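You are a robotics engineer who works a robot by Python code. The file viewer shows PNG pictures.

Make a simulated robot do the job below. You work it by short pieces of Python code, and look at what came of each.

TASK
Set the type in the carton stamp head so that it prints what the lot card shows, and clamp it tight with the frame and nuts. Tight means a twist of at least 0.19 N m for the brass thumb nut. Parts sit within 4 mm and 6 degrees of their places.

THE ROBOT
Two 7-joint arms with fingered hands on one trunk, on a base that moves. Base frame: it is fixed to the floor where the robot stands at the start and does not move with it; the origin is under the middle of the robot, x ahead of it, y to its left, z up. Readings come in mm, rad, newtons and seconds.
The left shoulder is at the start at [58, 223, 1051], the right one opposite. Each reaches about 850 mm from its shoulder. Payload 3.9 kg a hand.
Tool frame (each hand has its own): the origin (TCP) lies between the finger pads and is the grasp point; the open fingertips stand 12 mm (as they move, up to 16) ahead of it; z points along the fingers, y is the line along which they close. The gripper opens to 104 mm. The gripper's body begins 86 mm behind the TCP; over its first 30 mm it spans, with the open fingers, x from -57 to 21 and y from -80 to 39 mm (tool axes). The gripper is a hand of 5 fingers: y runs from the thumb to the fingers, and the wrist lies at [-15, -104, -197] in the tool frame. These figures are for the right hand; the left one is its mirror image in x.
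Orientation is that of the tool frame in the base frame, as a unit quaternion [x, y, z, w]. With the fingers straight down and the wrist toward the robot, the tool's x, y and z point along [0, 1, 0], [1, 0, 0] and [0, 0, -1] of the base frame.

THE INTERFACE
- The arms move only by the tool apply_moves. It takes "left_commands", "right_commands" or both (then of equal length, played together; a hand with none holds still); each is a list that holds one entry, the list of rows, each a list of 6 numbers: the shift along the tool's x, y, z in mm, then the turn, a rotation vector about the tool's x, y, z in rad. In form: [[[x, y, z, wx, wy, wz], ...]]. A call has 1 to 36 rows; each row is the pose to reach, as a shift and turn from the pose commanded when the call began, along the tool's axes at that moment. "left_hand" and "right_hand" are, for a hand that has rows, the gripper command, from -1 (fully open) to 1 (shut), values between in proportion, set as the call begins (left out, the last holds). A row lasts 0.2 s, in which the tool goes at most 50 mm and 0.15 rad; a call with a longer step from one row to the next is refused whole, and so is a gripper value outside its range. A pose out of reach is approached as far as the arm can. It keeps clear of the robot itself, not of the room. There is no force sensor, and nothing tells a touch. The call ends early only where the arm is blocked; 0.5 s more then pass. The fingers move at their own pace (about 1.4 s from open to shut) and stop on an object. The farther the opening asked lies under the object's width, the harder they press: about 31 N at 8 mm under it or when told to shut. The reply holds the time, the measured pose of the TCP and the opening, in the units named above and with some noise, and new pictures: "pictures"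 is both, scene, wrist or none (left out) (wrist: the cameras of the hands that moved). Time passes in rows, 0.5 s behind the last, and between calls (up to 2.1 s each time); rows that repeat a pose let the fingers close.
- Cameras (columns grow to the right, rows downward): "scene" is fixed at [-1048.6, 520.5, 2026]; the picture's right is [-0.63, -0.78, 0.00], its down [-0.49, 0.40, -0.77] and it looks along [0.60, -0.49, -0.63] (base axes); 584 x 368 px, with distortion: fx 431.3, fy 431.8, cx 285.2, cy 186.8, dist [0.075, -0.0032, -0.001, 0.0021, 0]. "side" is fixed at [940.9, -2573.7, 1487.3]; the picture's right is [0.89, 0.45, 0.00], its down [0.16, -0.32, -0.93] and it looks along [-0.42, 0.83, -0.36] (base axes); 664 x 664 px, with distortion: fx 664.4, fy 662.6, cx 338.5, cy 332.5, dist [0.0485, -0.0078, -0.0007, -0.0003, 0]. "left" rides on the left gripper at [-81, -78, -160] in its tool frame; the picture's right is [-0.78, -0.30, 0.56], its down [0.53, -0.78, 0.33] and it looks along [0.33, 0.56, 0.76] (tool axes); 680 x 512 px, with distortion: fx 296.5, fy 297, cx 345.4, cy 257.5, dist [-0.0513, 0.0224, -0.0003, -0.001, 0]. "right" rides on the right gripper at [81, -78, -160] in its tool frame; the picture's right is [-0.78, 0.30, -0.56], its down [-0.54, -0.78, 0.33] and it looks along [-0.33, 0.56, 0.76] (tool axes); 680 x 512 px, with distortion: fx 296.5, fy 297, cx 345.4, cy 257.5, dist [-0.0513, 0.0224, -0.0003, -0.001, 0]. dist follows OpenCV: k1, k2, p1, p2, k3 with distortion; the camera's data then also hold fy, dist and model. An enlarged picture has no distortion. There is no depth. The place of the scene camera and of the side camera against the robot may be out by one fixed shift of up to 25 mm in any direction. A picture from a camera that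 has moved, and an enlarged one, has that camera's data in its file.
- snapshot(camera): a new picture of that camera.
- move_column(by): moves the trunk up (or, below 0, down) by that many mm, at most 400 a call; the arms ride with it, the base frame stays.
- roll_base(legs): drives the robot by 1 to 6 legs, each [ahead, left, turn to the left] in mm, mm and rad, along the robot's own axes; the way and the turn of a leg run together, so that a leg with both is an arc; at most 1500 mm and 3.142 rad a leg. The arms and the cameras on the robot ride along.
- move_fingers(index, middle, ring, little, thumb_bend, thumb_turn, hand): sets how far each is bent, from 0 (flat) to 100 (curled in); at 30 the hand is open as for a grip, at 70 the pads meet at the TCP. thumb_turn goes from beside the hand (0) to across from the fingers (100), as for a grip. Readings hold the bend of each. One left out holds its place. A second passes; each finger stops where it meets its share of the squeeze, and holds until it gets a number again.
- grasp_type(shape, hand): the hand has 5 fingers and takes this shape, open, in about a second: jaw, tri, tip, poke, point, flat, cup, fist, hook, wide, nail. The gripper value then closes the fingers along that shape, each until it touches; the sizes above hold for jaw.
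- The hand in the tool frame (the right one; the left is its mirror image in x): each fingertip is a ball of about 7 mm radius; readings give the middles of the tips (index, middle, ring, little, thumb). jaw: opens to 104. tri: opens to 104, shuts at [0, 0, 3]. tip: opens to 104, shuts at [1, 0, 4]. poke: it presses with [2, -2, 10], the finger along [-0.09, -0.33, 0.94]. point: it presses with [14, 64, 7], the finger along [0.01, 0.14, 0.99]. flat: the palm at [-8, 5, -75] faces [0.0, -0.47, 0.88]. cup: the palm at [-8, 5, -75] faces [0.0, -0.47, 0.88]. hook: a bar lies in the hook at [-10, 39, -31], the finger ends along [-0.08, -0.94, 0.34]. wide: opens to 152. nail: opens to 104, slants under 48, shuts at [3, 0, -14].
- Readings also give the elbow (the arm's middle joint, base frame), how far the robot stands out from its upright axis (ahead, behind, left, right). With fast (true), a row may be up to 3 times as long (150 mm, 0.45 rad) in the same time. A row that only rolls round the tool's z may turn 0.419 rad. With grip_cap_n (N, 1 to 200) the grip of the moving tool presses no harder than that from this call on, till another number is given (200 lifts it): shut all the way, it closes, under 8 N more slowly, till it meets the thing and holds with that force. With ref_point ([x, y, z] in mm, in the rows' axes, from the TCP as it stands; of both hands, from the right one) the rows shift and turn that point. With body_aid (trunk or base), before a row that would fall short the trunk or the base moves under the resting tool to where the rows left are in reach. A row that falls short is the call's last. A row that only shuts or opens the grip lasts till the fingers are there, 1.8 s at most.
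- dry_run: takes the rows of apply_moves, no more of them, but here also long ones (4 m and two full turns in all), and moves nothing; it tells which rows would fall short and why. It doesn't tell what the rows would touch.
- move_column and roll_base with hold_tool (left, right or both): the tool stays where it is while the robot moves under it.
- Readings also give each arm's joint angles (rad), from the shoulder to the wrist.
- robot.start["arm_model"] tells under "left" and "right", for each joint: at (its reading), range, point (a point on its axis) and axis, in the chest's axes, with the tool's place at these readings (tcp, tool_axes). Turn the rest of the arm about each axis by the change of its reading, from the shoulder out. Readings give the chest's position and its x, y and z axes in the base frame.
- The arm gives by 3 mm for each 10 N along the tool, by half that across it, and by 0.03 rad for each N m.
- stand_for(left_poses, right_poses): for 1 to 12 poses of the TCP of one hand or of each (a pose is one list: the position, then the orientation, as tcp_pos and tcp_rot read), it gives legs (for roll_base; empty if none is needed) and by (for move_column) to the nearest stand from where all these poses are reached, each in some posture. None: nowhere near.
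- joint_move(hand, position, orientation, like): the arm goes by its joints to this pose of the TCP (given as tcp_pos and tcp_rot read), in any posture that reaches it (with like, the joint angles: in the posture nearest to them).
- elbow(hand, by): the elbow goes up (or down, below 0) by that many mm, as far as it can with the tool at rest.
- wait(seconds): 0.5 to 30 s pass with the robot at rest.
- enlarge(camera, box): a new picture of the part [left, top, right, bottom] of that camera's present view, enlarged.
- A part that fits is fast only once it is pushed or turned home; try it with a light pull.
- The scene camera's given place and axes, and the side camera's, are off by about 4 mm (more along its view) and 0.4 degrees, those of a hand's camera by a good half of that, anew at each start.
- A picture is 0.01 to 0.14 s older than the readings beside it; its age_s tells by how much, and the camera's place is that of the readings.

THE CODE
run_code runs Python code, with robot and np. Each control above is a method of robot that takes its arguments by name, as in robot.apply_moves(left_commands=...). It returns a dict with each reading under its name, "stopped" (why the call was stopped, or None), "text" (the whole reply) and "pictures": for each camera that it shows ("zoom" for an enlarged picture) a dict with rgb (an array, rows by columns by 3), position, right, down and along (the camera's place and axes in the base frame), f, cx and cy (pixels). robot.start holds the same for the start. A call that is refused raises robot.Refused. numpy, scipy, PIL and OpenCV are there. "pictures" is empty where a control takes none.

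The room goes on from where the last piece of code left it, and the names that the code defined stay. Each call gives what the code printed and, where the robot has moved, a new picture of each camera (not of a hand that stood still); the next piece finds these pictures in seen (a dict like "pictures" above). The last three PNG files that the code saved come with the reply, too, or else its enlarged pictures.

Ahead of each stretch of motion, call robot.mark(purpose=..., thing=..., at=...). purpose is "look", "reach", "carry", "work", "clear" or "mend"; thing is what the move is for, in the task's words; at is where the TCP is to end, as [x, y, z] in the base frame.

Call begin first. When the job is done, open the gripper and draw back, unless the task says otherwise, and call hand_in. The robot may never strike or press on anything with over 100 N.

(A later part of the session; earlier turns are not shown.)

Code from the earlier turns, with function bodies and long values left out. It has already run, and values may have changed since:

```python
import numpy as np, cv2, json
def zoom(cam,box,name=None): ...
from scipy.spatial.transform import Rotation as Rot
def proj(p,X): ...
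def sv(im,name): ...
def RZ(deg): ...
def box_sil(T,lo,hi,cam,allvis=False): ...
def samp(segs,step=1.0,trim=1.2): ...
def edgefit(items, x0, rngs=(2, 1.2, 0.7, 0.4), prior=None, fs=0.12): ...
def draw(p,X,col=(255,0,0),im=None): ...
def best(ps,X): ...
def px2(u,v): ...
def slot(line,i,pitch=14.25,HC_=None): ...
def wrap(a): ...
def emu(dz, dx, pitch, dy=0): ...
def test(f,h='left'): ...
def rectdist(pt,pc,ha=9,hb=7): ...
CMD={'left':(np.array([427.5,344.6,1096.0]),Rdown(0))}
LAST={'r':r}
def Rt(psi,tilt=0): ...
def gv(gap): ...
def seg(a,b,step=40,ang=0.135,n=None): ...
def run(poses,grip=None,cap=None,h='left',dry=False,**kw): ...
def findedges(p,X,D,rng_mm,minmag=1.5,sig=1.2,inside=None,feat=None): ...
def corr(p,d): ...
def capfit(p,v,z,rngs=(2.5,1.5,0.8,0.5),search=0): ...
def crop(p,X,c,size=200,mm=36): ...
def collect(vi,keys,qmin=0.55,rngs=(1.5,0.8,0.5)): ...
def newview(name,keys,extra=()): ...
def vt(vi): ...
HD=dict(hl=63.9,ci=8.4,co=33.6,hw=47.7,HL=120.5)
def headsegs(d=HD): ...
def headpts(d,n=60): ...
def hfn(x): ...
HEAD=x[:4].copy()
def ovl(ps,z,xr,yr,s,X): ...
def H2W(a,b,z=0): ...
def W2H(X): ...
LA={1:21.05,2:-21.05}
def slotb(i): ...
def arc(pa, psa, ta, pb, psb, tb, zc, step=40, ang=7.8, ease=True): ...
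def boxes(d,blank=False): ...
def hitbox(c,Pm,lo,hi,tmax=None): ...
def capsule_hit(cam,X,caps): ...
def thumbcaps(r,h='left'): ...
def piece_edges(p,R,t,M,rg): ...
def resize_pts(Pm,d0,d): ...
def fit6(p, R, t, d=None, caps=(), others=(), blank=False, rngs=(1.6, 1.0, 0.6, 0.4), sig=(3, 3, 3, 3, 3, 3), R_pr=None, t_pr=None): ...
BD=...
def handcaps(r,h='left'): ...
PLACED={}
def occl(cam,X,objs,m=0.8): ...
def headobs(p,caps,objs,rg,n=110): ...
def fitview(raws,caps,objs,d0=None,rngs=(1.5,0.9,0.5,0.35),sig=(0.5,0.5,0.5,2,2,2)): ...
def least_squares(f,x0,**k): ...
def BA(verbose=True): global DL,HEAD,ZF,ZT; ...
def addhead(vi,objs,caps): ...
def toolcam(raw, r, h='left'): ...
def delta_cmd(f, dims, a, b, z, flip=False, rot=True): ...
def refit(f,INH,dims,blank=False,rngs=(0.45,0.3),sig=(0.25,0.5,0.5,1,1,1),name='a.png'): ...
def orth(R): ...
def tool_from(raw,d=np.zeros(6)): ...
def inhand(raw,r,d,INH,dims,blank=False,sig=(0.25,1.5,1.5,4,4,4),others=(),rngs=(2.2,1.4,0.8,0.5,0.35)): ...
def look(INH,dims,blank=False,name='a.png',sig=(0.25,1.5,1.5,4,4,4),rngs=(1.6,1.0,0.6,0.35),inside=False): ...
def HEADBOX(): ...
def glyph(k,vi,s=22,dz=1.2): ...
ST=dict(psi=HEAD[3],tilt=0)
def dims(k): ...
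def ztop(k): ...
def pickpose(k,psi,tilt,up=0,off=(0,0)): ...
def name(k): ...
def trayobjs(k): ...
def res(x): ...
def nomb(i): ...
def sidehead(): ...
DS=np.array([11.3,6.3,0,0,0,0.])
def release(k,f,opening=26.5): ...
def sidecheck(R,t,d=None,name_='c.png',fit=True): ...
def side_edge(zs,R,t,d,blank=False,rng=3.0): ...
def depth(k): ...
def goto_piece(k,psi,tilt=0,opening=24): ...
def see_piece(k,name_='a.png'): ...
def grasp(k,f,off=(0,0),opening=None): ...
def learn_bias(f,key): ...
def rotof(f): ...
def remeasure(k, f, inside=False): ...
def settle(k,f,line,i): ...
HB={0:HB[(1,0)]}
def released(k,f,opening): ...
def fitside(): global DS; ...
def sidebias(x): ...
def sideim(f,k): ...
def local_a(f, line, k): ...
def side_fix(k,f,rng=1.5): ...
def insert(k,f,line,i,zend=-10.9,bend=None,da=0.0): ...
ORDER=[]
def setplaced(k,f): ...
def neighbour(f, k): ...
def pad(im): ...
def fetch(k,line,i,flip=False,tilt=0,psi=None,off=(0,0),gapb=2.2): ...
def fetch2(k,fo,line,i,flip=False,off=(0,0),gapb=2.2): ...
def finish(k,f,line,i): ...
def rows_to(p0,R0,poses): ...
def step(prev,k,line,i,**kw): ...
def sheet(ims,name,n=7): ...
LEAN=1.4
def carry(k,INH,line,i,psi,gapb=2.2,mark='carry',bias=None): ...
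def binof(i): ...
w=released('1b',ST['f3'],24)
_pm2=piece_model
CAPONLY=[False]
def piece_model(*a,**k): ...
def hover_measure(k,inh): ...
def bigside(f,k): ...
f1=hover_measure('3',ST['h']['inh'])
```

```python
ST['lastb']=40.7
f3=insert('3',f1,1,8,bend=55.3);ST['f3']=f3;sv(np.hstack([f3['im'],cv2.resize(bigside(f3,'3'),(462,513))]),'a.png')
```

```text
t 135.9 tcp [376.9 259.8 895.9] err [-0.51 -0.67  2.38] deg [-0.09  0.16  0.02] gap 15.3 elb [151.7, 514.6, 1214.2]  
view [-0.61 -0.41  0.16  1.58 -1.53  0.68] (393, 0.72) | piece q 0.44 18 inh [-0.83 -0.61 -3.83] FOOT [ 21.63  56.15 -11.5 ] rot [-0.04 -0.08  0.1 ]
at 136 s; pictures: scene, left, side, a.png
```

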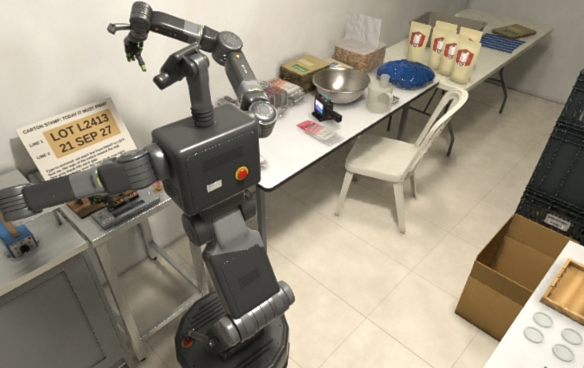

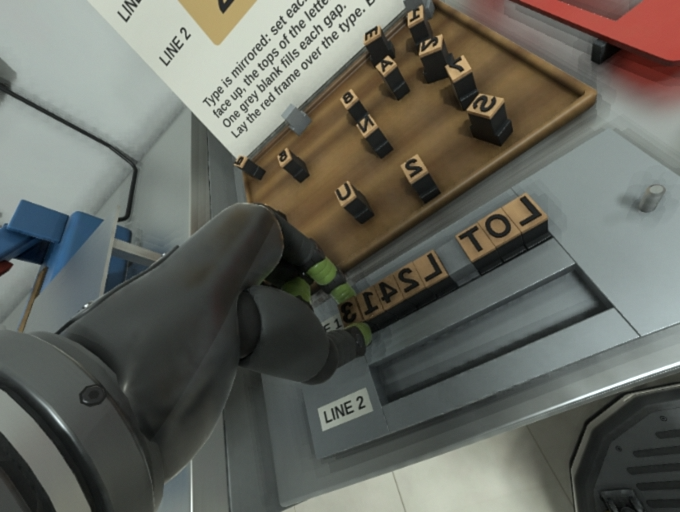

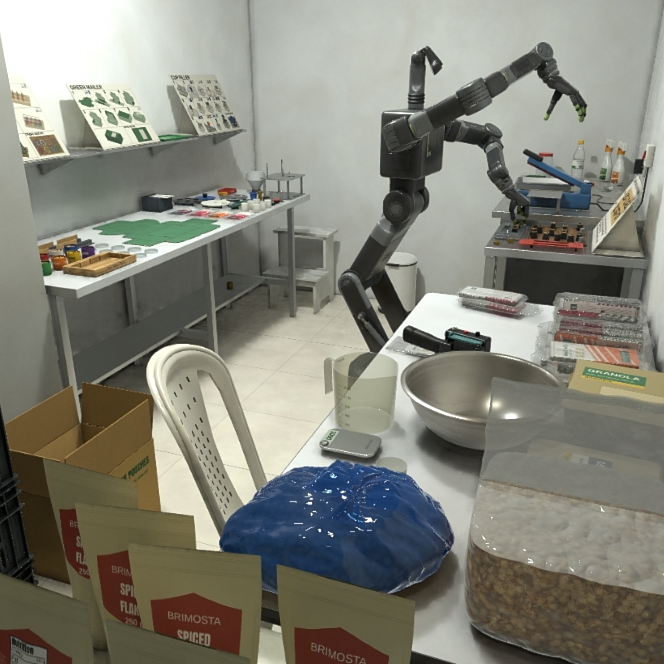

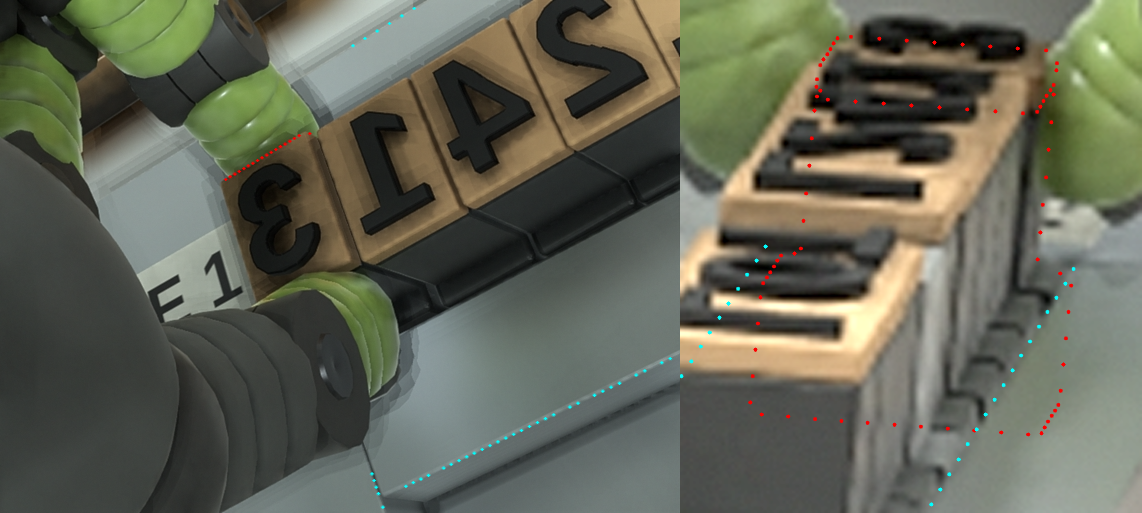

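```python
import re
w=released('3',ST['f3'],24);assert w>22.3
_carry=carry
def carry(k,INH,line,i,psi,gapb=2.2,mark='carry',bias=None):
    c,Rc=CMD['left'];d=dims(k);tilt=ST['tilt']
    Rp=INH[0];lean=np.degrees(np.arcsin(Rp[1,2]));Rx=Rot.from_rotvec([np.radians(LEAN-lean),0,0]).as_matrix()
    if abs(np.degrees(np.arcsin((Rx@Rp)[1,2]))-LEAN)>abs(np.degrees(np.arcsin((Rx.T@Rp)[1,2]))-LEAN): Rx=Rx.T
    con=INH[1]+Rp@[0,0,-depth(k)];Rp=Rx@Rp;footl=con+Rp@[0,0,depth(k)-d[4]]
    R0=Rt(psi,tilt);sg=(R0@Rp)[:2,0]@RZ(HEAD[3])[:2,0];R=RZ(HEAD[3]+(0 if sg>0 else 180)-0.6)@Rp.T
    assert Rot.from_matrix(R@R0.T).magnitude()<0.15
    b=nomb(i)+gapb;bias=HB[0 if psi>-90 else 1][0] if bias is None else bias
    p=H2W(LA[line],b,4.5)-R@footl-bias
    zc=907.0+(p[2]-HEAD[2]-4.5)
    robot.mark(purpose=mark,thing='type piece '+name(k),at=[float(v) for v in H2W(LA[line],nomb(i),-11)-R@footl])
    lift=[(c+[0,0,10],Rc),(np.r_[c[:2],zc-1],Rc)]
    side=RZ(HEAD[3])@[0,2.0,0];fly=arc(c,ST['psi'],tilt,p+side,psi,tilt,zc,ang=7.5,step=34);fly[-1]=(fly[-1][0],R)
    down=[(p+[0,0,10]+side,R),(p+[0,0,1.5],R),(p,R)]
    t=run(lift+fly[1::2]+down+[(p-[0,0,16],R)],dry=True)
    if 'short' in t: print(t);raise RuntimeError('reach')
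    run(lift+fly+down);ST.update(psi=psi,held=name(k))
LEAN=1.0
f1=fetch('2c',2,0,gapb=1.8)
```

```text
t 137.2 tcp [377.3 260.3 894.3] err [-0.11 -0.17  0.78] deg [-0.09  0.16  0.02] gap 24.3 elb [151.1, 515.5, 1216.7]  
tips [[-0.3, 19.3, 3.4], [-0.2, -20.2, 2.6]] free width 25.5
t 139.1 tcp [455.6 187.  920. ] err [-0.   -0.67  3.45] deg [-0.32 -0.01  0.  ] gap 24.8 elb [229.6, 458.4, 1209.7]  
[[-0.3, 19.3, 3.4], [-0.2, -20.2, 2.6]]
see 2c dx [-0.5  -0.24  0.   -0.02  0.    0.1 ] q 0.73 153
t 140.1 tcp [456.3 186.8 891.8] err [ 0.62 -1.3   1.83] deg [ 0.13  0.03 -0.2 ] gap 24.8 elb [233.6, 450.1, 1201.2]  
[[-0.3, 19.3, 3.4], [-0.2, -20.2, 2.6]]
t 141.5 tcp [455.1 187.8 891.8] err [-0.58 -0.3   1.83] deg [ 0.05  0.11 -0.2 ] gap 15.7 elb [234.1, 456.4, 1199.3]  
[[-0.8, 14.7, 3.3], [0.1, -14.2, 2.8]]
in hand [-0.77 -0.7  -6.48] x [ 0.21  0.43  1.64  0.25  0.68 -1.55] q 0.71 lift 2.84
t 143.9 tcp [344.9 144.9 909.5] err [-1.75 -1.31  2.87] deg [-0.12 -0.16 -0.21] gap 15.6 elb [237.7, 438.9, 1178.3]  
view [-0.68  0.38  0.12 -2.28 -1.88  0.85] (400, 0.82) | piece q 0.84 50 inh [-0.77 -0.67 -6.62] FOOT [-20.49 -55.54   5.52] rot [ 0.37 -0.23 -0.02]
stage2 [-20.2  -55.35   5.4 ] [ 0.61 -0.73 -0.09] side dz -0.36619372430728625 (0.06, 17)
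=> q 0.72 inh [-0.32 -0.13 -5.66] FOOT [-19.92 -55.01   4.57] rot [ 0.49 -0.26  0.1 ] side after (0.04, 20)
bias 0 (array([-1.35, -1.58,  2.59]), array([ 0.09, -0.02, -0.19]))
local [None, (0.09, 0.03, 27)]
at 144 s; pictures: scene, left, side, a.png
```

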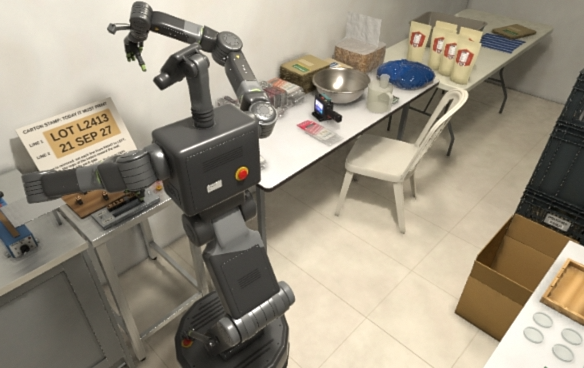

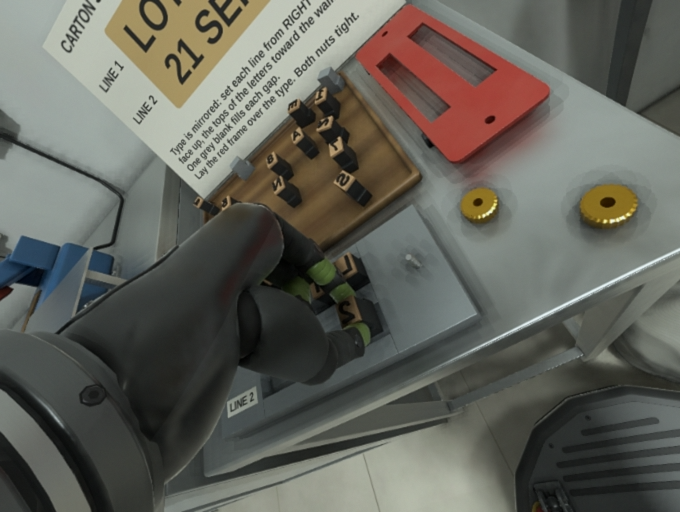

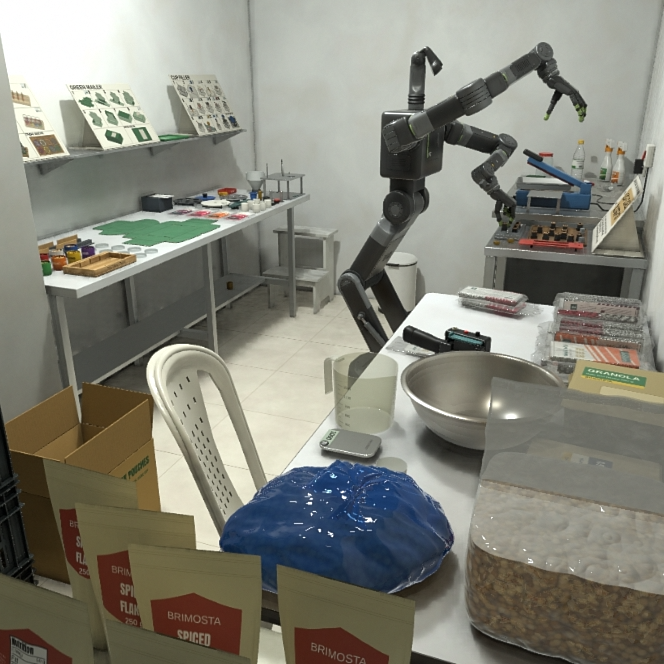

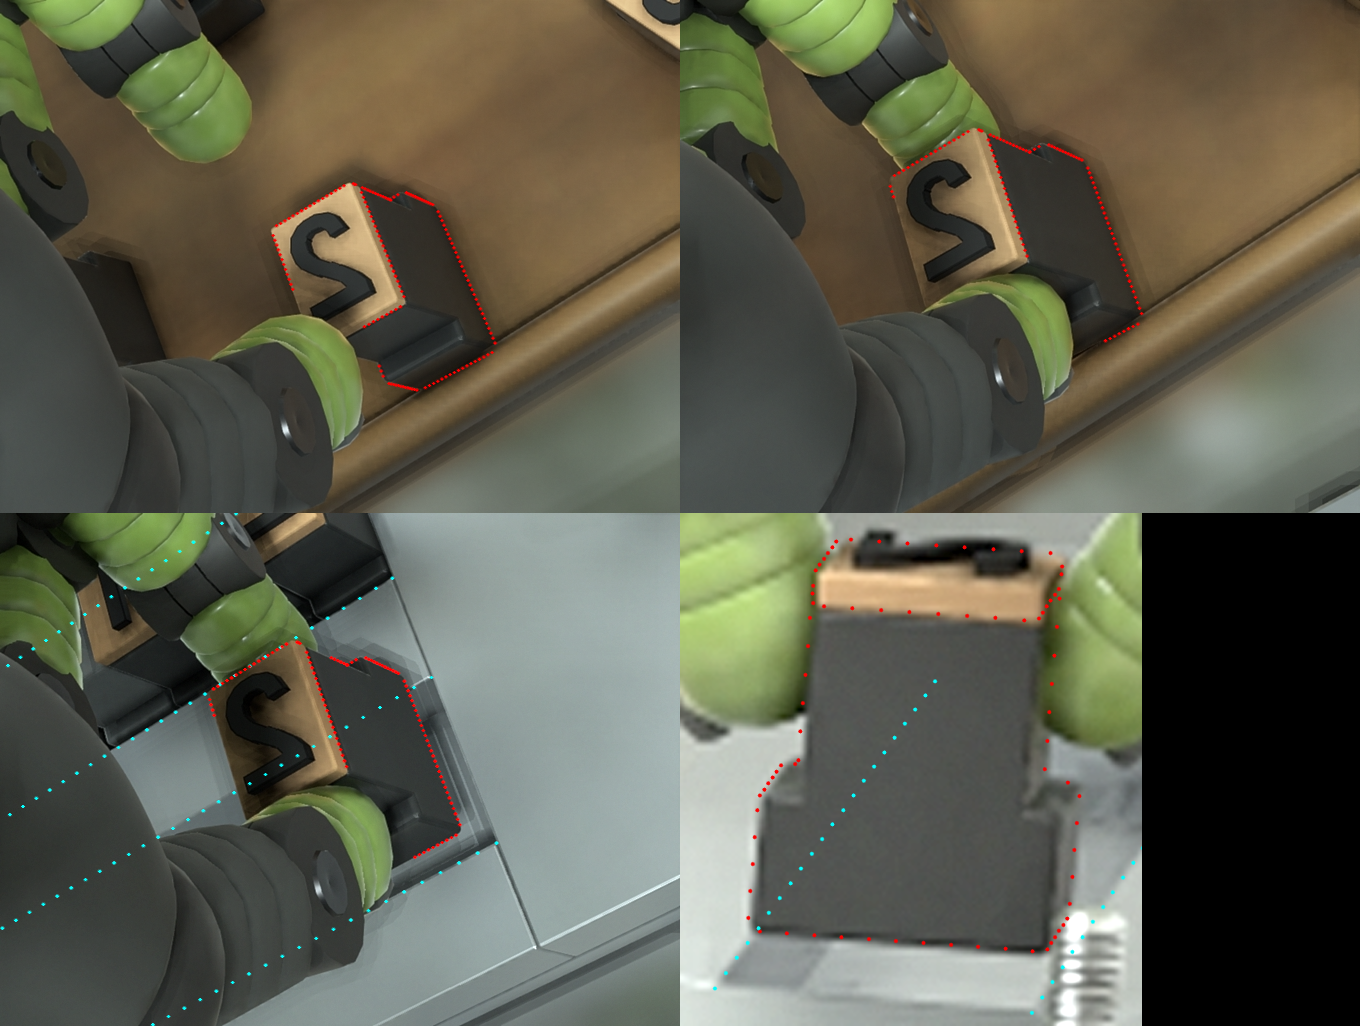

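```python
f3=finish('2c',f1,2,0);zs_=zoom('side',[494,214,530,246]);sv(np.hstack([f3['im'],cv2.resize(zs_['rgb'],(513,513))]),'a.png')
```

```text
t 145.2 tcp [345.7 143.3 892.5] err [-0.14 -0.78  1.34] deg [-0.11 -0.07 -0.11] gap 15.5 elb [236.4, 437.7, 1170.5]  
view [ 0.01 -0.03  0.73 -0.02  0.13 -0.21] (271, 0.73) | piece q 0.89 61 inh [-0.22 -0.07 -5.58] FOOT [-20.98 -56.61 -10.43] rot [0.94 0.61 0.33]
at 145 s; pictures: scene, left, side, a.png
```

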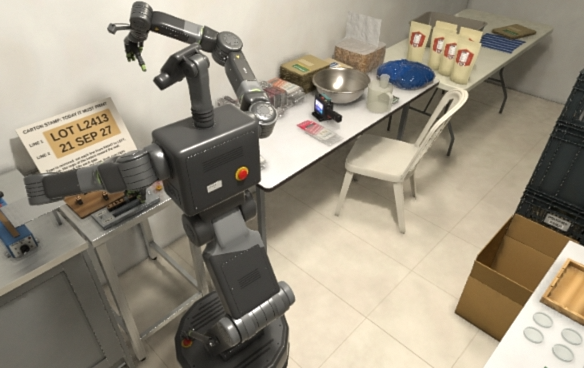

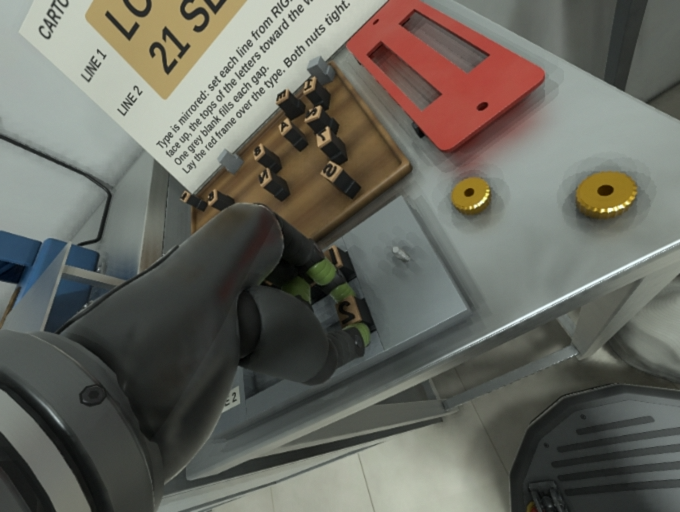

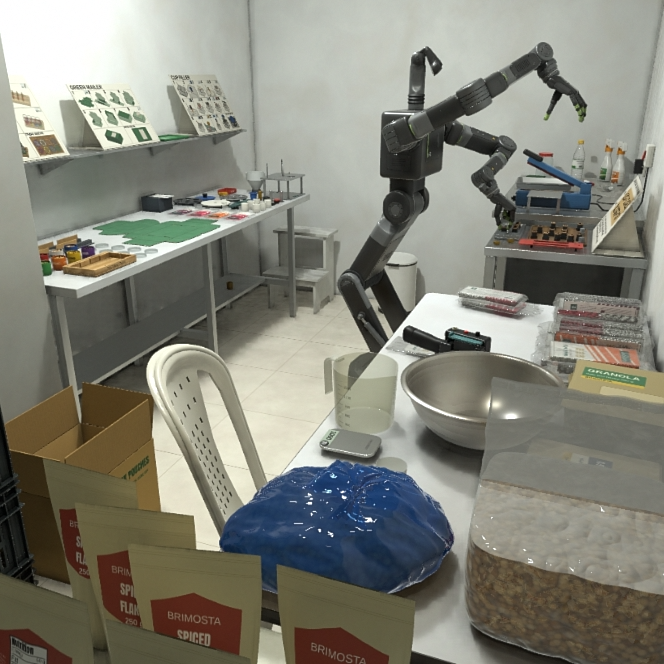

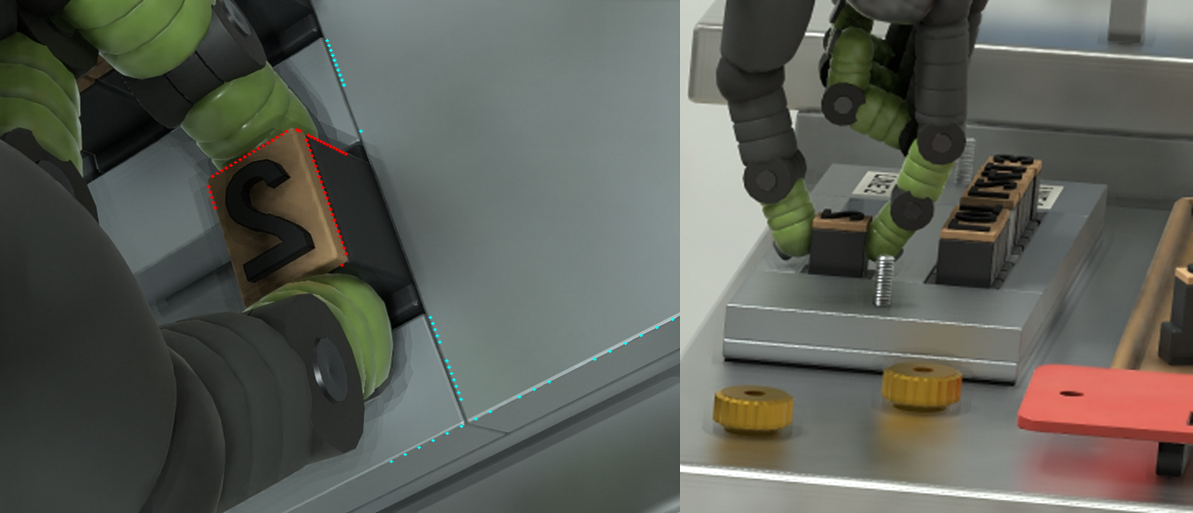

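```python
def step(prev,k,line,i,go=True,**kw):
    f3=ST['f3'];assert f3['foot'][2]<-9.0,'not seated'
    w=released(prev,f3,23.6);rel=pad(cv2.resize(zoom('side',[494,214,530,246])['rgb'],(513,513)));sv(rel,'a.png');assert w>22.0,'not free'
    f1=fetch(k,line,i,**kw)
    if not go or k[0]=='b' or f1['q']<0.55 or np.abs(rotof(f1)[:2]).max()>2.6: return
    ims=list(ST['ims']);f3=finish(k,f1,line,i);sheet([rel]+ims+[f3['im']],'a.png',3)
step('2c','1a',2,1)
```

```text
t 146.6 tcp [345.8 142.8 892.1] err [-0.04 -1.28  0.94] deg [-0.11 -0.07 -0.11] gap 23.4 elb [236.4, 437.7, 1170.5]  
tips [[0.2, 19.9, 4.0], [-0.3, -18.5, 3.5]] free width 24.4
t 149.3 tcp [610.  128.4 918.6] err [-0.83 -0.79  2.05] deg [-0.45  0.24 -0.18] gap 24.4 elb [300.1, 365.9, 1220.4]  
[[0.2, 19.9, 4.0], [-0.1, -20.4, 2.9]]
see 1a dx [-0.24 -0.1  -0.    0.01  0.01  0.  ] q 0.72 152
t 150.4 tcp [611.2 128.4 892.3] err [-1.05 -1.83  1.51] deg [-0.19  0.06  0.12] gap 24.4 elb [299.0, 361.4, 1207.5]  
[[0.2, 19.9, 4.0], [-0.1, -20.4, 2.9]]
t 151.8 tcp [611.2 128.4 892.2] err [-1.05 -1.83  1.41] deg [-0.19  0.06  0.12] gap 15.0 elb [299.0, 361.4, 1207.5]  
[[-2.2, 13.8, 3.8], [0.1, -12.8, 2.5]]
in hand [-0.95 -0.61 -4.84] x [ 0.32 -2.42  0.39 -0.46  0.55 -3.44] q 0.82 lift 1.59
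t 154.9 tcp [344.2 161.1 910.5] err [-0.35  0.11  3.1 ] deg [-0.15 -0.19 -0.03] gap 15.0 elb [229.7, 448.4, 1184.6]  
view [-0.25  0.02  1.5  -0.84 -1.73 -1.45] (414, 0.72) | piece q 0.69 52 inh [-0.48 -0.73 -4.67] FOOT [-20.24 -39.5    3.62] rot [ 0.19 -0.46  2.81]
stage2 [-19.99 -38.67   3.58] [ 1.73 -0.94  3.  ] side dz 0.9298987474333603 (0.07, 19)
=> q 0.82 inh [-0.67 -0.92 -5.08] FOOT [-20.13 -38.62   4.05] rot [ 2.27 -1.09  2.67] side after (0.06, 15)
bias 0 (array([-0.68, -0.55,  1.88]), array([-0.1 , -0.15,  0.05]))
local [None, (0.03, 0.02, 59)]
neighbour 2c [-20.69 -57.05  18.51] q 0.71 110
t 155.6 tcp [344.2 157.7 907.8] err [-0.15 -0.66  2.66] deg [-0.04  0.17 -0.14] gap 15.0 elb [224.8, 457.4, 1186.4]  
view [-0.72  0.18  0.73 -0.86 -1.89  1.24] (376, 0.9) | piece q 0.71 70 inh [-0.62 -0.92 -4.96] FOOT [-22.13 -42.27   2.45] rot [ 0.05  0.48 -0.16]
side fix -0.63 FOOT [-21.83 -41.96   1.82]
t 156.8 tcp [345.3 156.5 895.4] err [ 0.26 -0.68  2.97] deg [ 0.15  0.02 -0.12] gap 15.1 elb [224.1, 457.3, 1179.1]  
view [-0.56 -0.16  0.4  -0.6  -1.59 -0.21] (324, 0.87) | piece q 0.41 17 inh [-0.62 -0.91 -4.97] FOOT [-20.96 -43.47 -10.42] rot [ 0.09 -0.27 -0.18]
at 157 s; pictures: scene, left, side, a.png
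```

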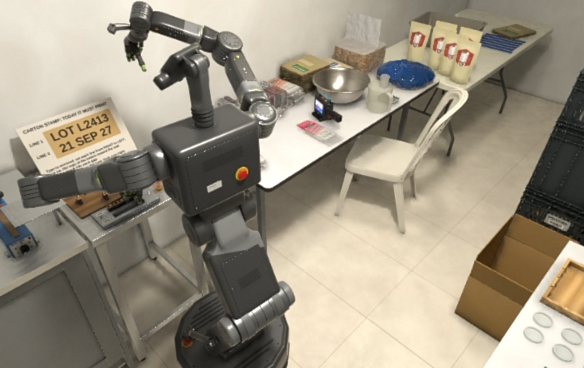

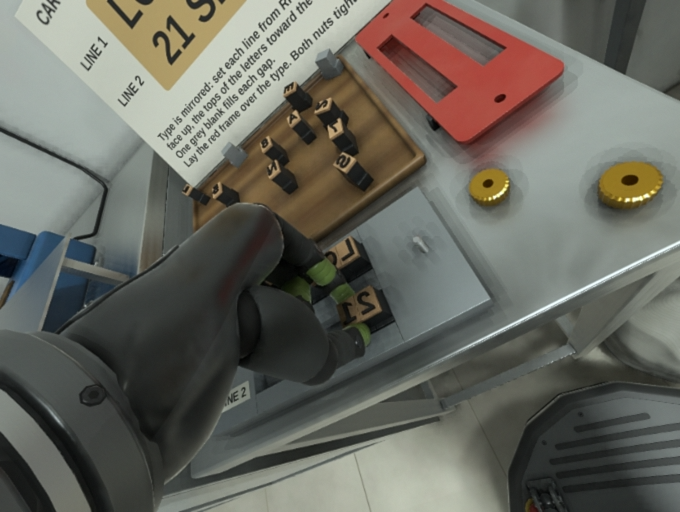

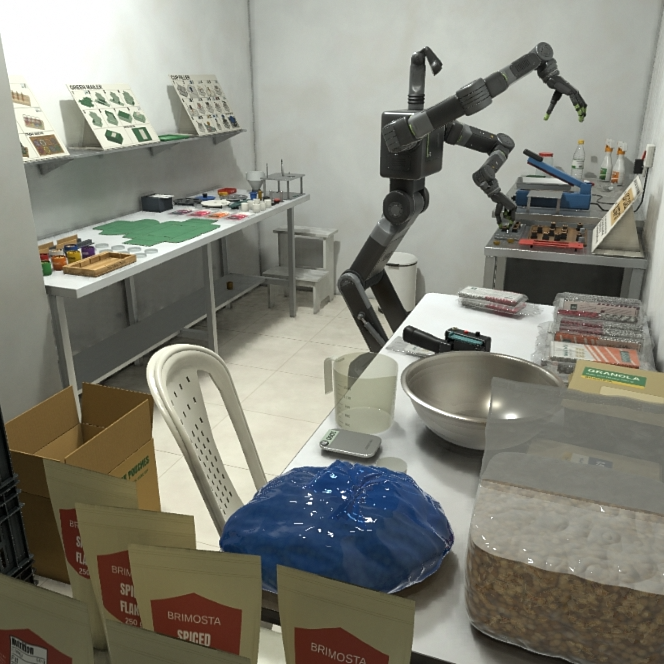

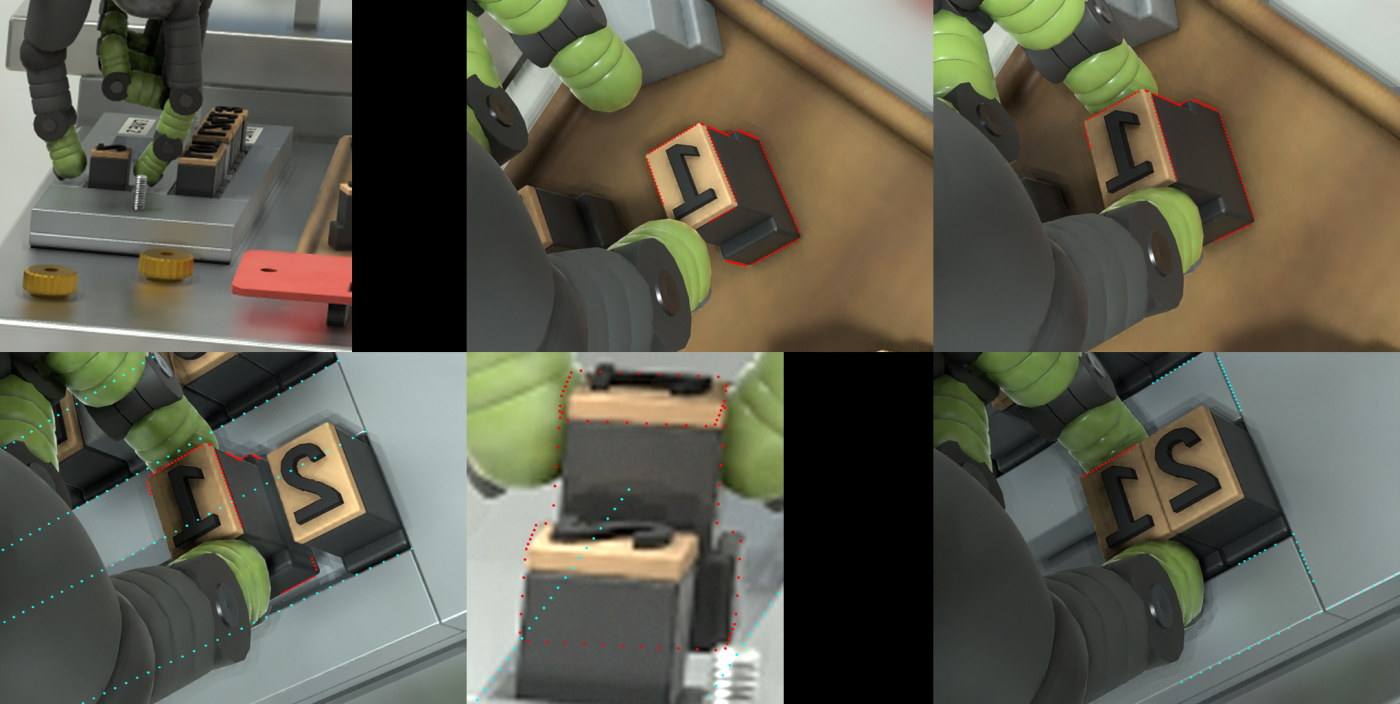

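```python
HB[0]=(np.array([-1.2,-1.2,2.3]),0);LEAN=0.7
step('1a','b3',2,2,tilt=12)
```

```text
t 158.4 tcp [343.7 156.3 896.2] err [-1.34 -0.88  3.77] deg [-0.01  0.01 -0.28] gap 23.1 elb [222.9, 453.5, 1175.2]  
tips [[-0.7, 18.1, 3.9], [0.3, -18.7, 3.5]] free width 22.8
t 162.0 tcp [651.2 118.1 920.6] err [-0.29 -0.78  4.26] deg [-0.25  0.01 -0.08] gap 23.1 elb [325.1, 255.2, 1176.1]  
[[0.2, 18.7, 4.3], [0.3, -18.7, 3.5]]
see b3 dx [ 0.38  0.39  0.01 -0.01  0.01  0.52] q 0.87 94
t 162.9 tcp [650.2 116.9 890.6] err [-0.34 -1.61  3.52] deg [-0.26  0.1  -0.05] gap 23.1 elb [317.2, 243.3, 1163.0]  
[[0.2, 18.7, 4.3], [0.3, -18.7, 3.5]]
t 163.9 tcp [650.2 117.4 890.6] err [-0.34 -1.11  3.52] deg [-0.26  0.1  -0.05] gap 16.0 elb [317.2, 243.3, 1163.0]  
[[-1.6, 13.3, 4.5], [0.4, -14.9, 1.8]]
in hand [-1.78 -1.08 -3.8 ] x [-0.05 -0.81  0.07  1.68 -0.23 -1.42] q 0.72 lift 1.27
t 168.1 tcp [343.  173.8 908.7] err [-0.46 -0.61  3.57] deg [-0.06  0.07 -0.  ] gap 14.6 elb [164.9, 502.8, 1190.3]  
view [-0.03 -0.16  0.27 -0.53  0.84 -0.39] (386, 0.87) | piece q 1.0 17 inh [-2.8  -0.91 -4.31] FOOT [-20.59 -28.2    5.54] rot [-0.19 -0.78 -0.5 ]
stage2 [-20.66 -28.24   5.62] [-0.21 -0.53 -0.23] side dz 0.14081487226438588 (0.03, 20)
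=> q 0.81 inh [-2.68 -0.6  -4.09] FOOT [-20.59 -28.23   5.3 ] rot [-0.4  -0.11 -0.13] side after (0.05, 19)
bias 0 (array([-1.17, -1.44,  2.58]), array([-0.16,  0.2 , -0.11]))
local [None, (0.01, 0.01, 68)]
neighbour 1a [-20.7  -43.02  18.52] q 0.43 105
at 168 s; pictures: scene, left, side, a.png
```

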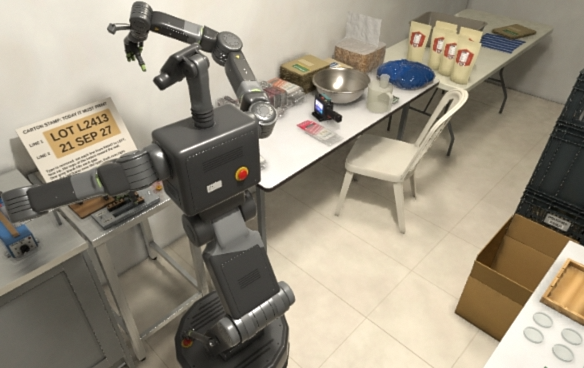

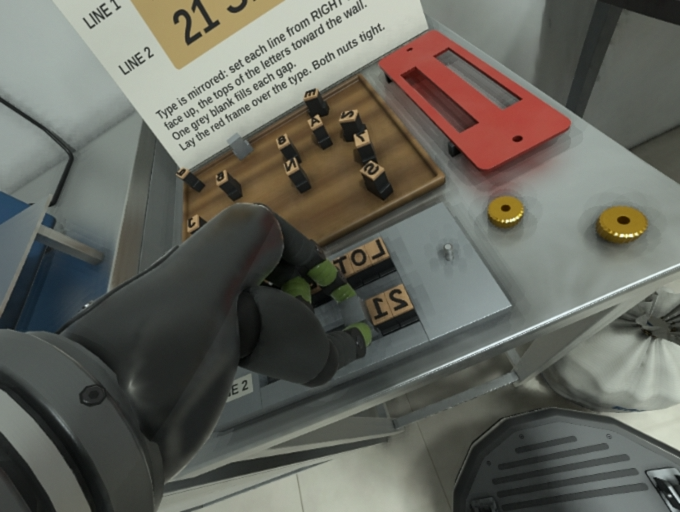

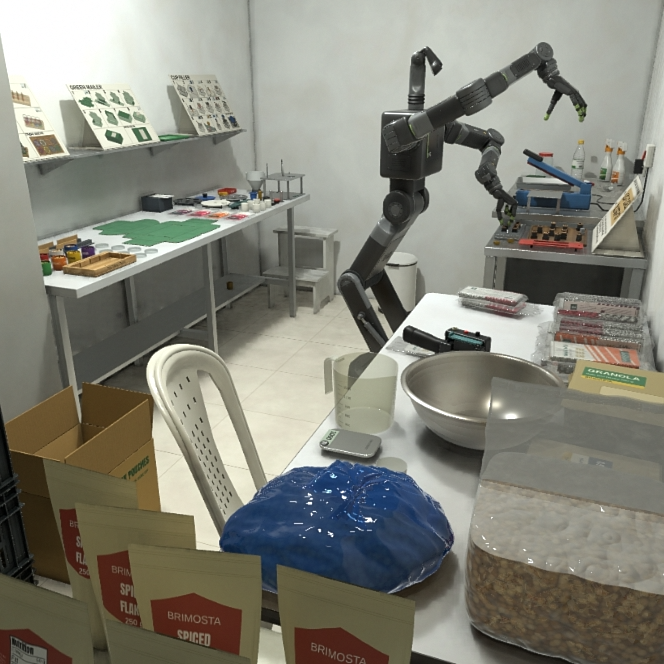

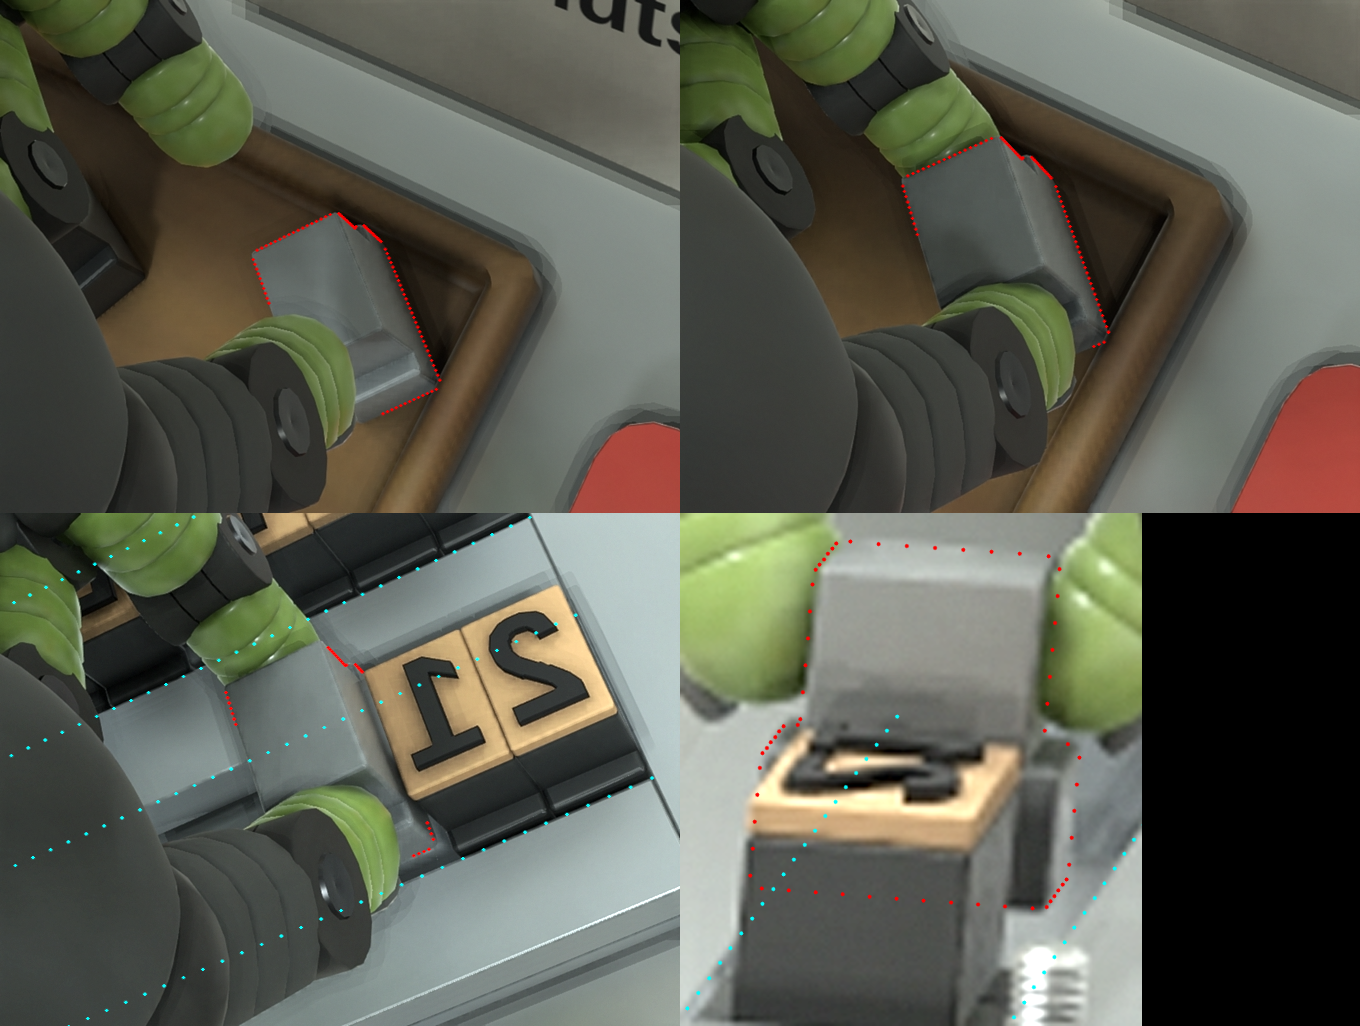

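```python
f3=finish('b3',f1,2,2);zs_=zoom('side',[494,214,530,246]);sv(np.hstack([f3['im'],cv2.resize(zs_['rgb'],(513,513))]),'a.png')
```

```text
t 169.5 tcp [340.1 198.5 890.9] err [ 0.23 -1.69  4.52] deg [-0.21 -0.04 -0.16] gap 14.6 elb [143.4, 514.2, 1196.1]  
view [ 0.18  0.28  0.23 -1.39  1.38 -0.46] (301, 0.74) | piece q 0.51 37 inh [-0.77 -0.02 -5.15] FOOT [-21.35  -6.72  -9.68] rot [-14.18   1.38   0.02]
at 170 s; pictures: scene, left, side, a.png
```

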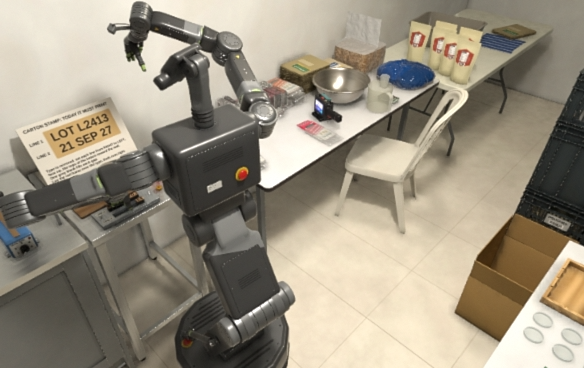

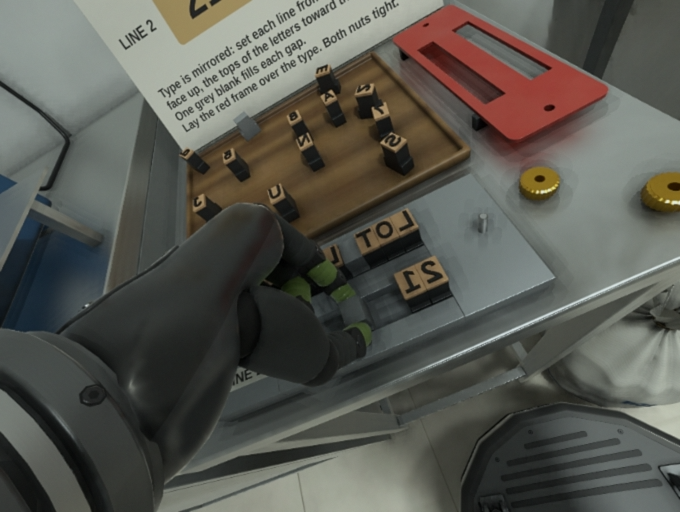

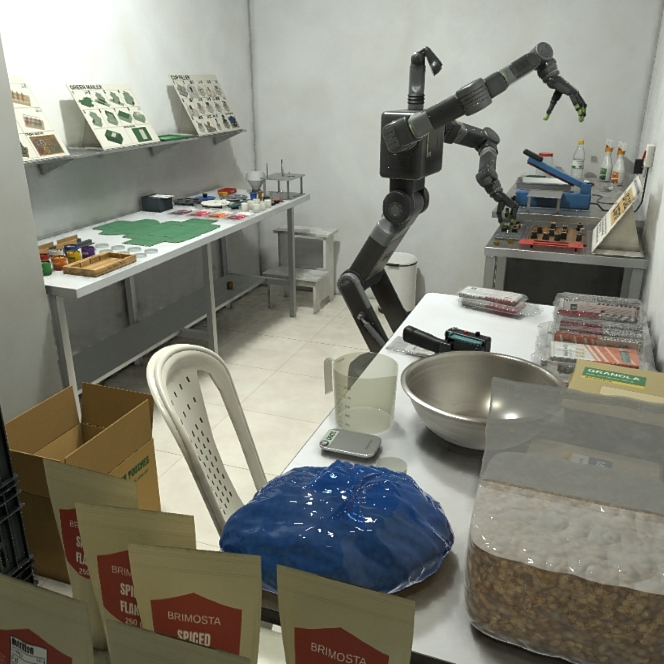

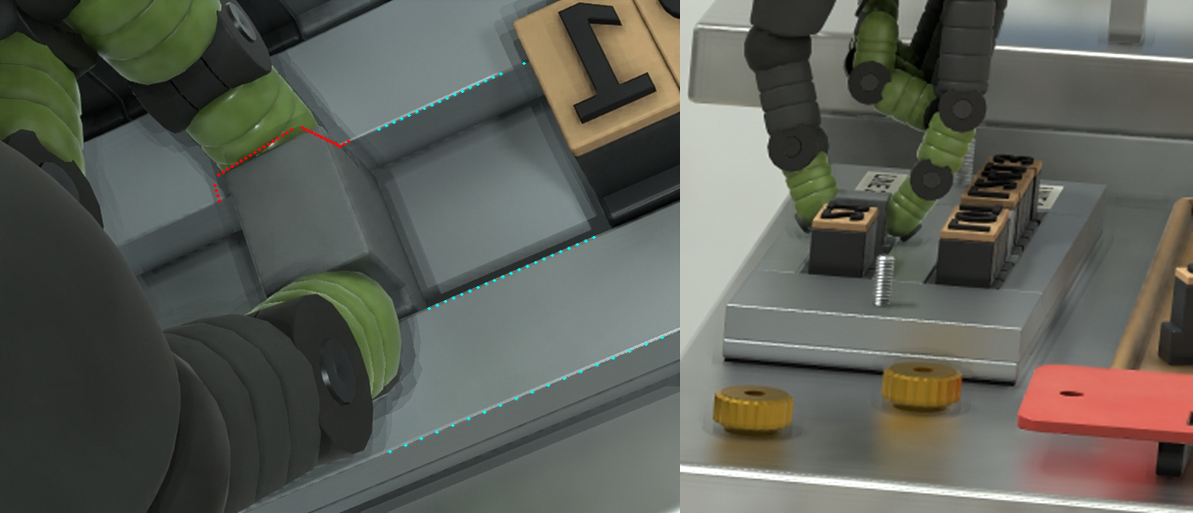

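```python
fb=ST['f1']
f=look(fb['inh'],BD,blank=True,inside=True,sig=(0.2,0.7,1,2,2,2),rngs=(1.2,0.7,0.35),name=None)
sv(np.hstack([f['im'],cv2.resize(bigside(f,'b3'),(462,513))]),'a.png')
```

```text
view [ 0.18  0.28  0.22 -1.38  1.36 -0.46] (302, 0.74) | piece q 0.8 35 inh [-2.87 -0.56 -4.12] FOOT [-21.44  -3.18 -10.95] rot [-1.24  0.42  1.05]
at 170 s; pictures: a.png
```

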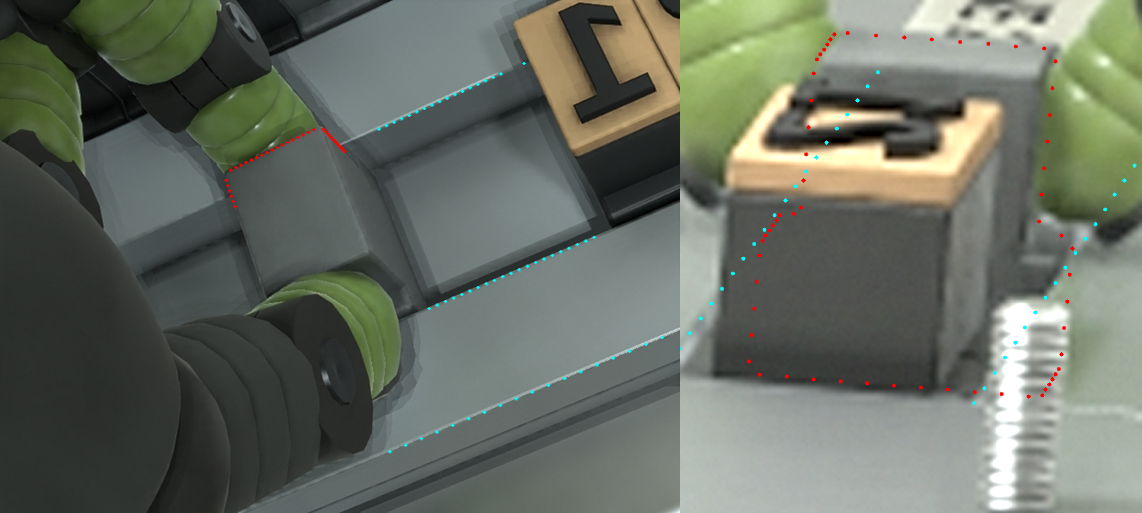

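```python
robot.mark(purpose='mend',thing='type piece blank',at=[float(v) for v in delta_cmd(f,BD,LA[2],nomb(2),-10.5,rot=False)[0]])
run([delta_cmd(f,BD,LA[2],b,z,rot=False) for b,z in[(-4,-7.5),(-13,-7),(-22,-7),(-27.5,-7.5),(-28.8,-9.8),(nomb(2),-10.4)]])
f3=look(f['inh'],BD,blank=True,inside=True,sig=(0.2,0.7,1,2,2,2),rngs=(1.2,0.7,0.35),name=None);ST['f3']=f3
zs_=zoom('side',[494,214,530,246]);sv(np.hstack([f3['im'],cv2.resize(zs_['rgb'],(513,513))]),'a.png');del f1
```

```text
t 170.9 tcp [342.6 172.8 891.5] err [-0.23 -1.52  4.58] deg [-0.15  0.38 -0.05] gap 14.6 elb [166.2, 497.9, 1187.6]  
view [-0.3   0.16  0.06 -0.91  0.23  0.14] (305, 0.8) | piece q 0.63 27 inh [-2.2  -0.67 -4.1 ] FOOT [-21.04 -28.11 -11.17] rot [-1.06  0.17  0.86]
at 171 s; pictures: scene, left, side, a.png
```

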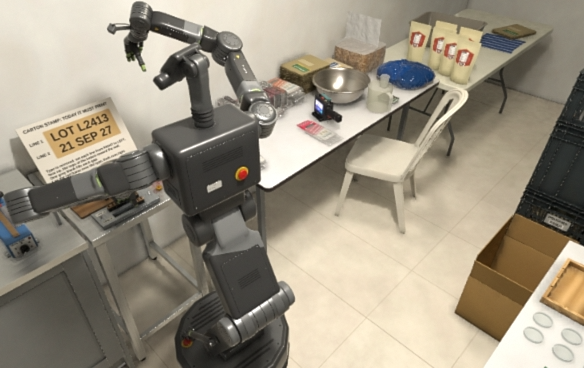

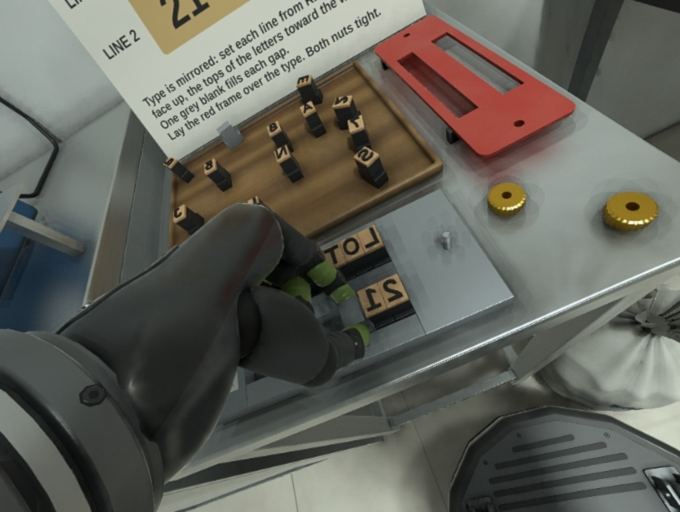

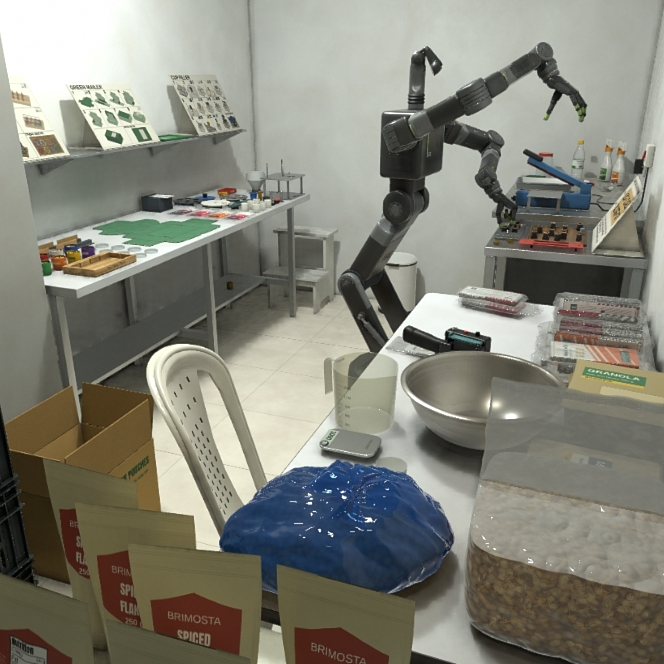

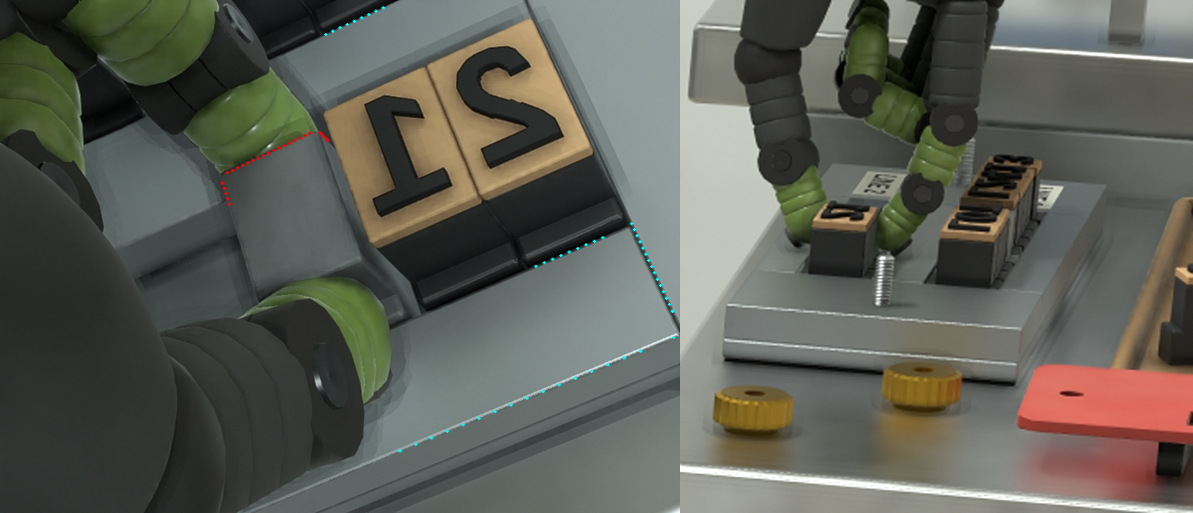

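```python
def setplaced(k,f):
    line,i=ST['slot'];b=float(np.clip(f['foot'][1],nomb(i)-0.2,nomb(i)+1.2));w=H2W(LA[line],b,-10.9+dims(k)[4])
    PLACED[k]=[w[0],w[1],HEAD[3],w[2],dims(k)];ST['lastb']=b;ORDER.append(k)
step('b3','S',2,3,gapb=3.0)
```

```text
t 172.3 tcp [343.4 172.2 890.7] err [ 0.57 -2.12  3.78] deg [-0.14  0.22 -0.03] gap 25.5 elb [165.1, 499.6, 1184.8]  
tips [[-0.2, 16.6, 2.7], [0.7, -17.7, 2.6]] free width 20.3
Traceback (most recent call last):
  File "code77", line 5, in <module>
    step('b3','S',2,3,gapb=3.0)
    ~~~~^^^^^^^^^^^^^^^^^^^^^^^
  File "code72", line 4, in step
    w=released(prev,f3,23.6);rel=pad(cv2.resize(zoom('side',[494,214,530,246])['rgb'],(513,513)));sv(rel,'a.png');assert w>22.0,'not free'
                                                                                                                         ^^^^^^
AssertionError: not free
at 172 s; pictures: scene, left, side, a.png
```

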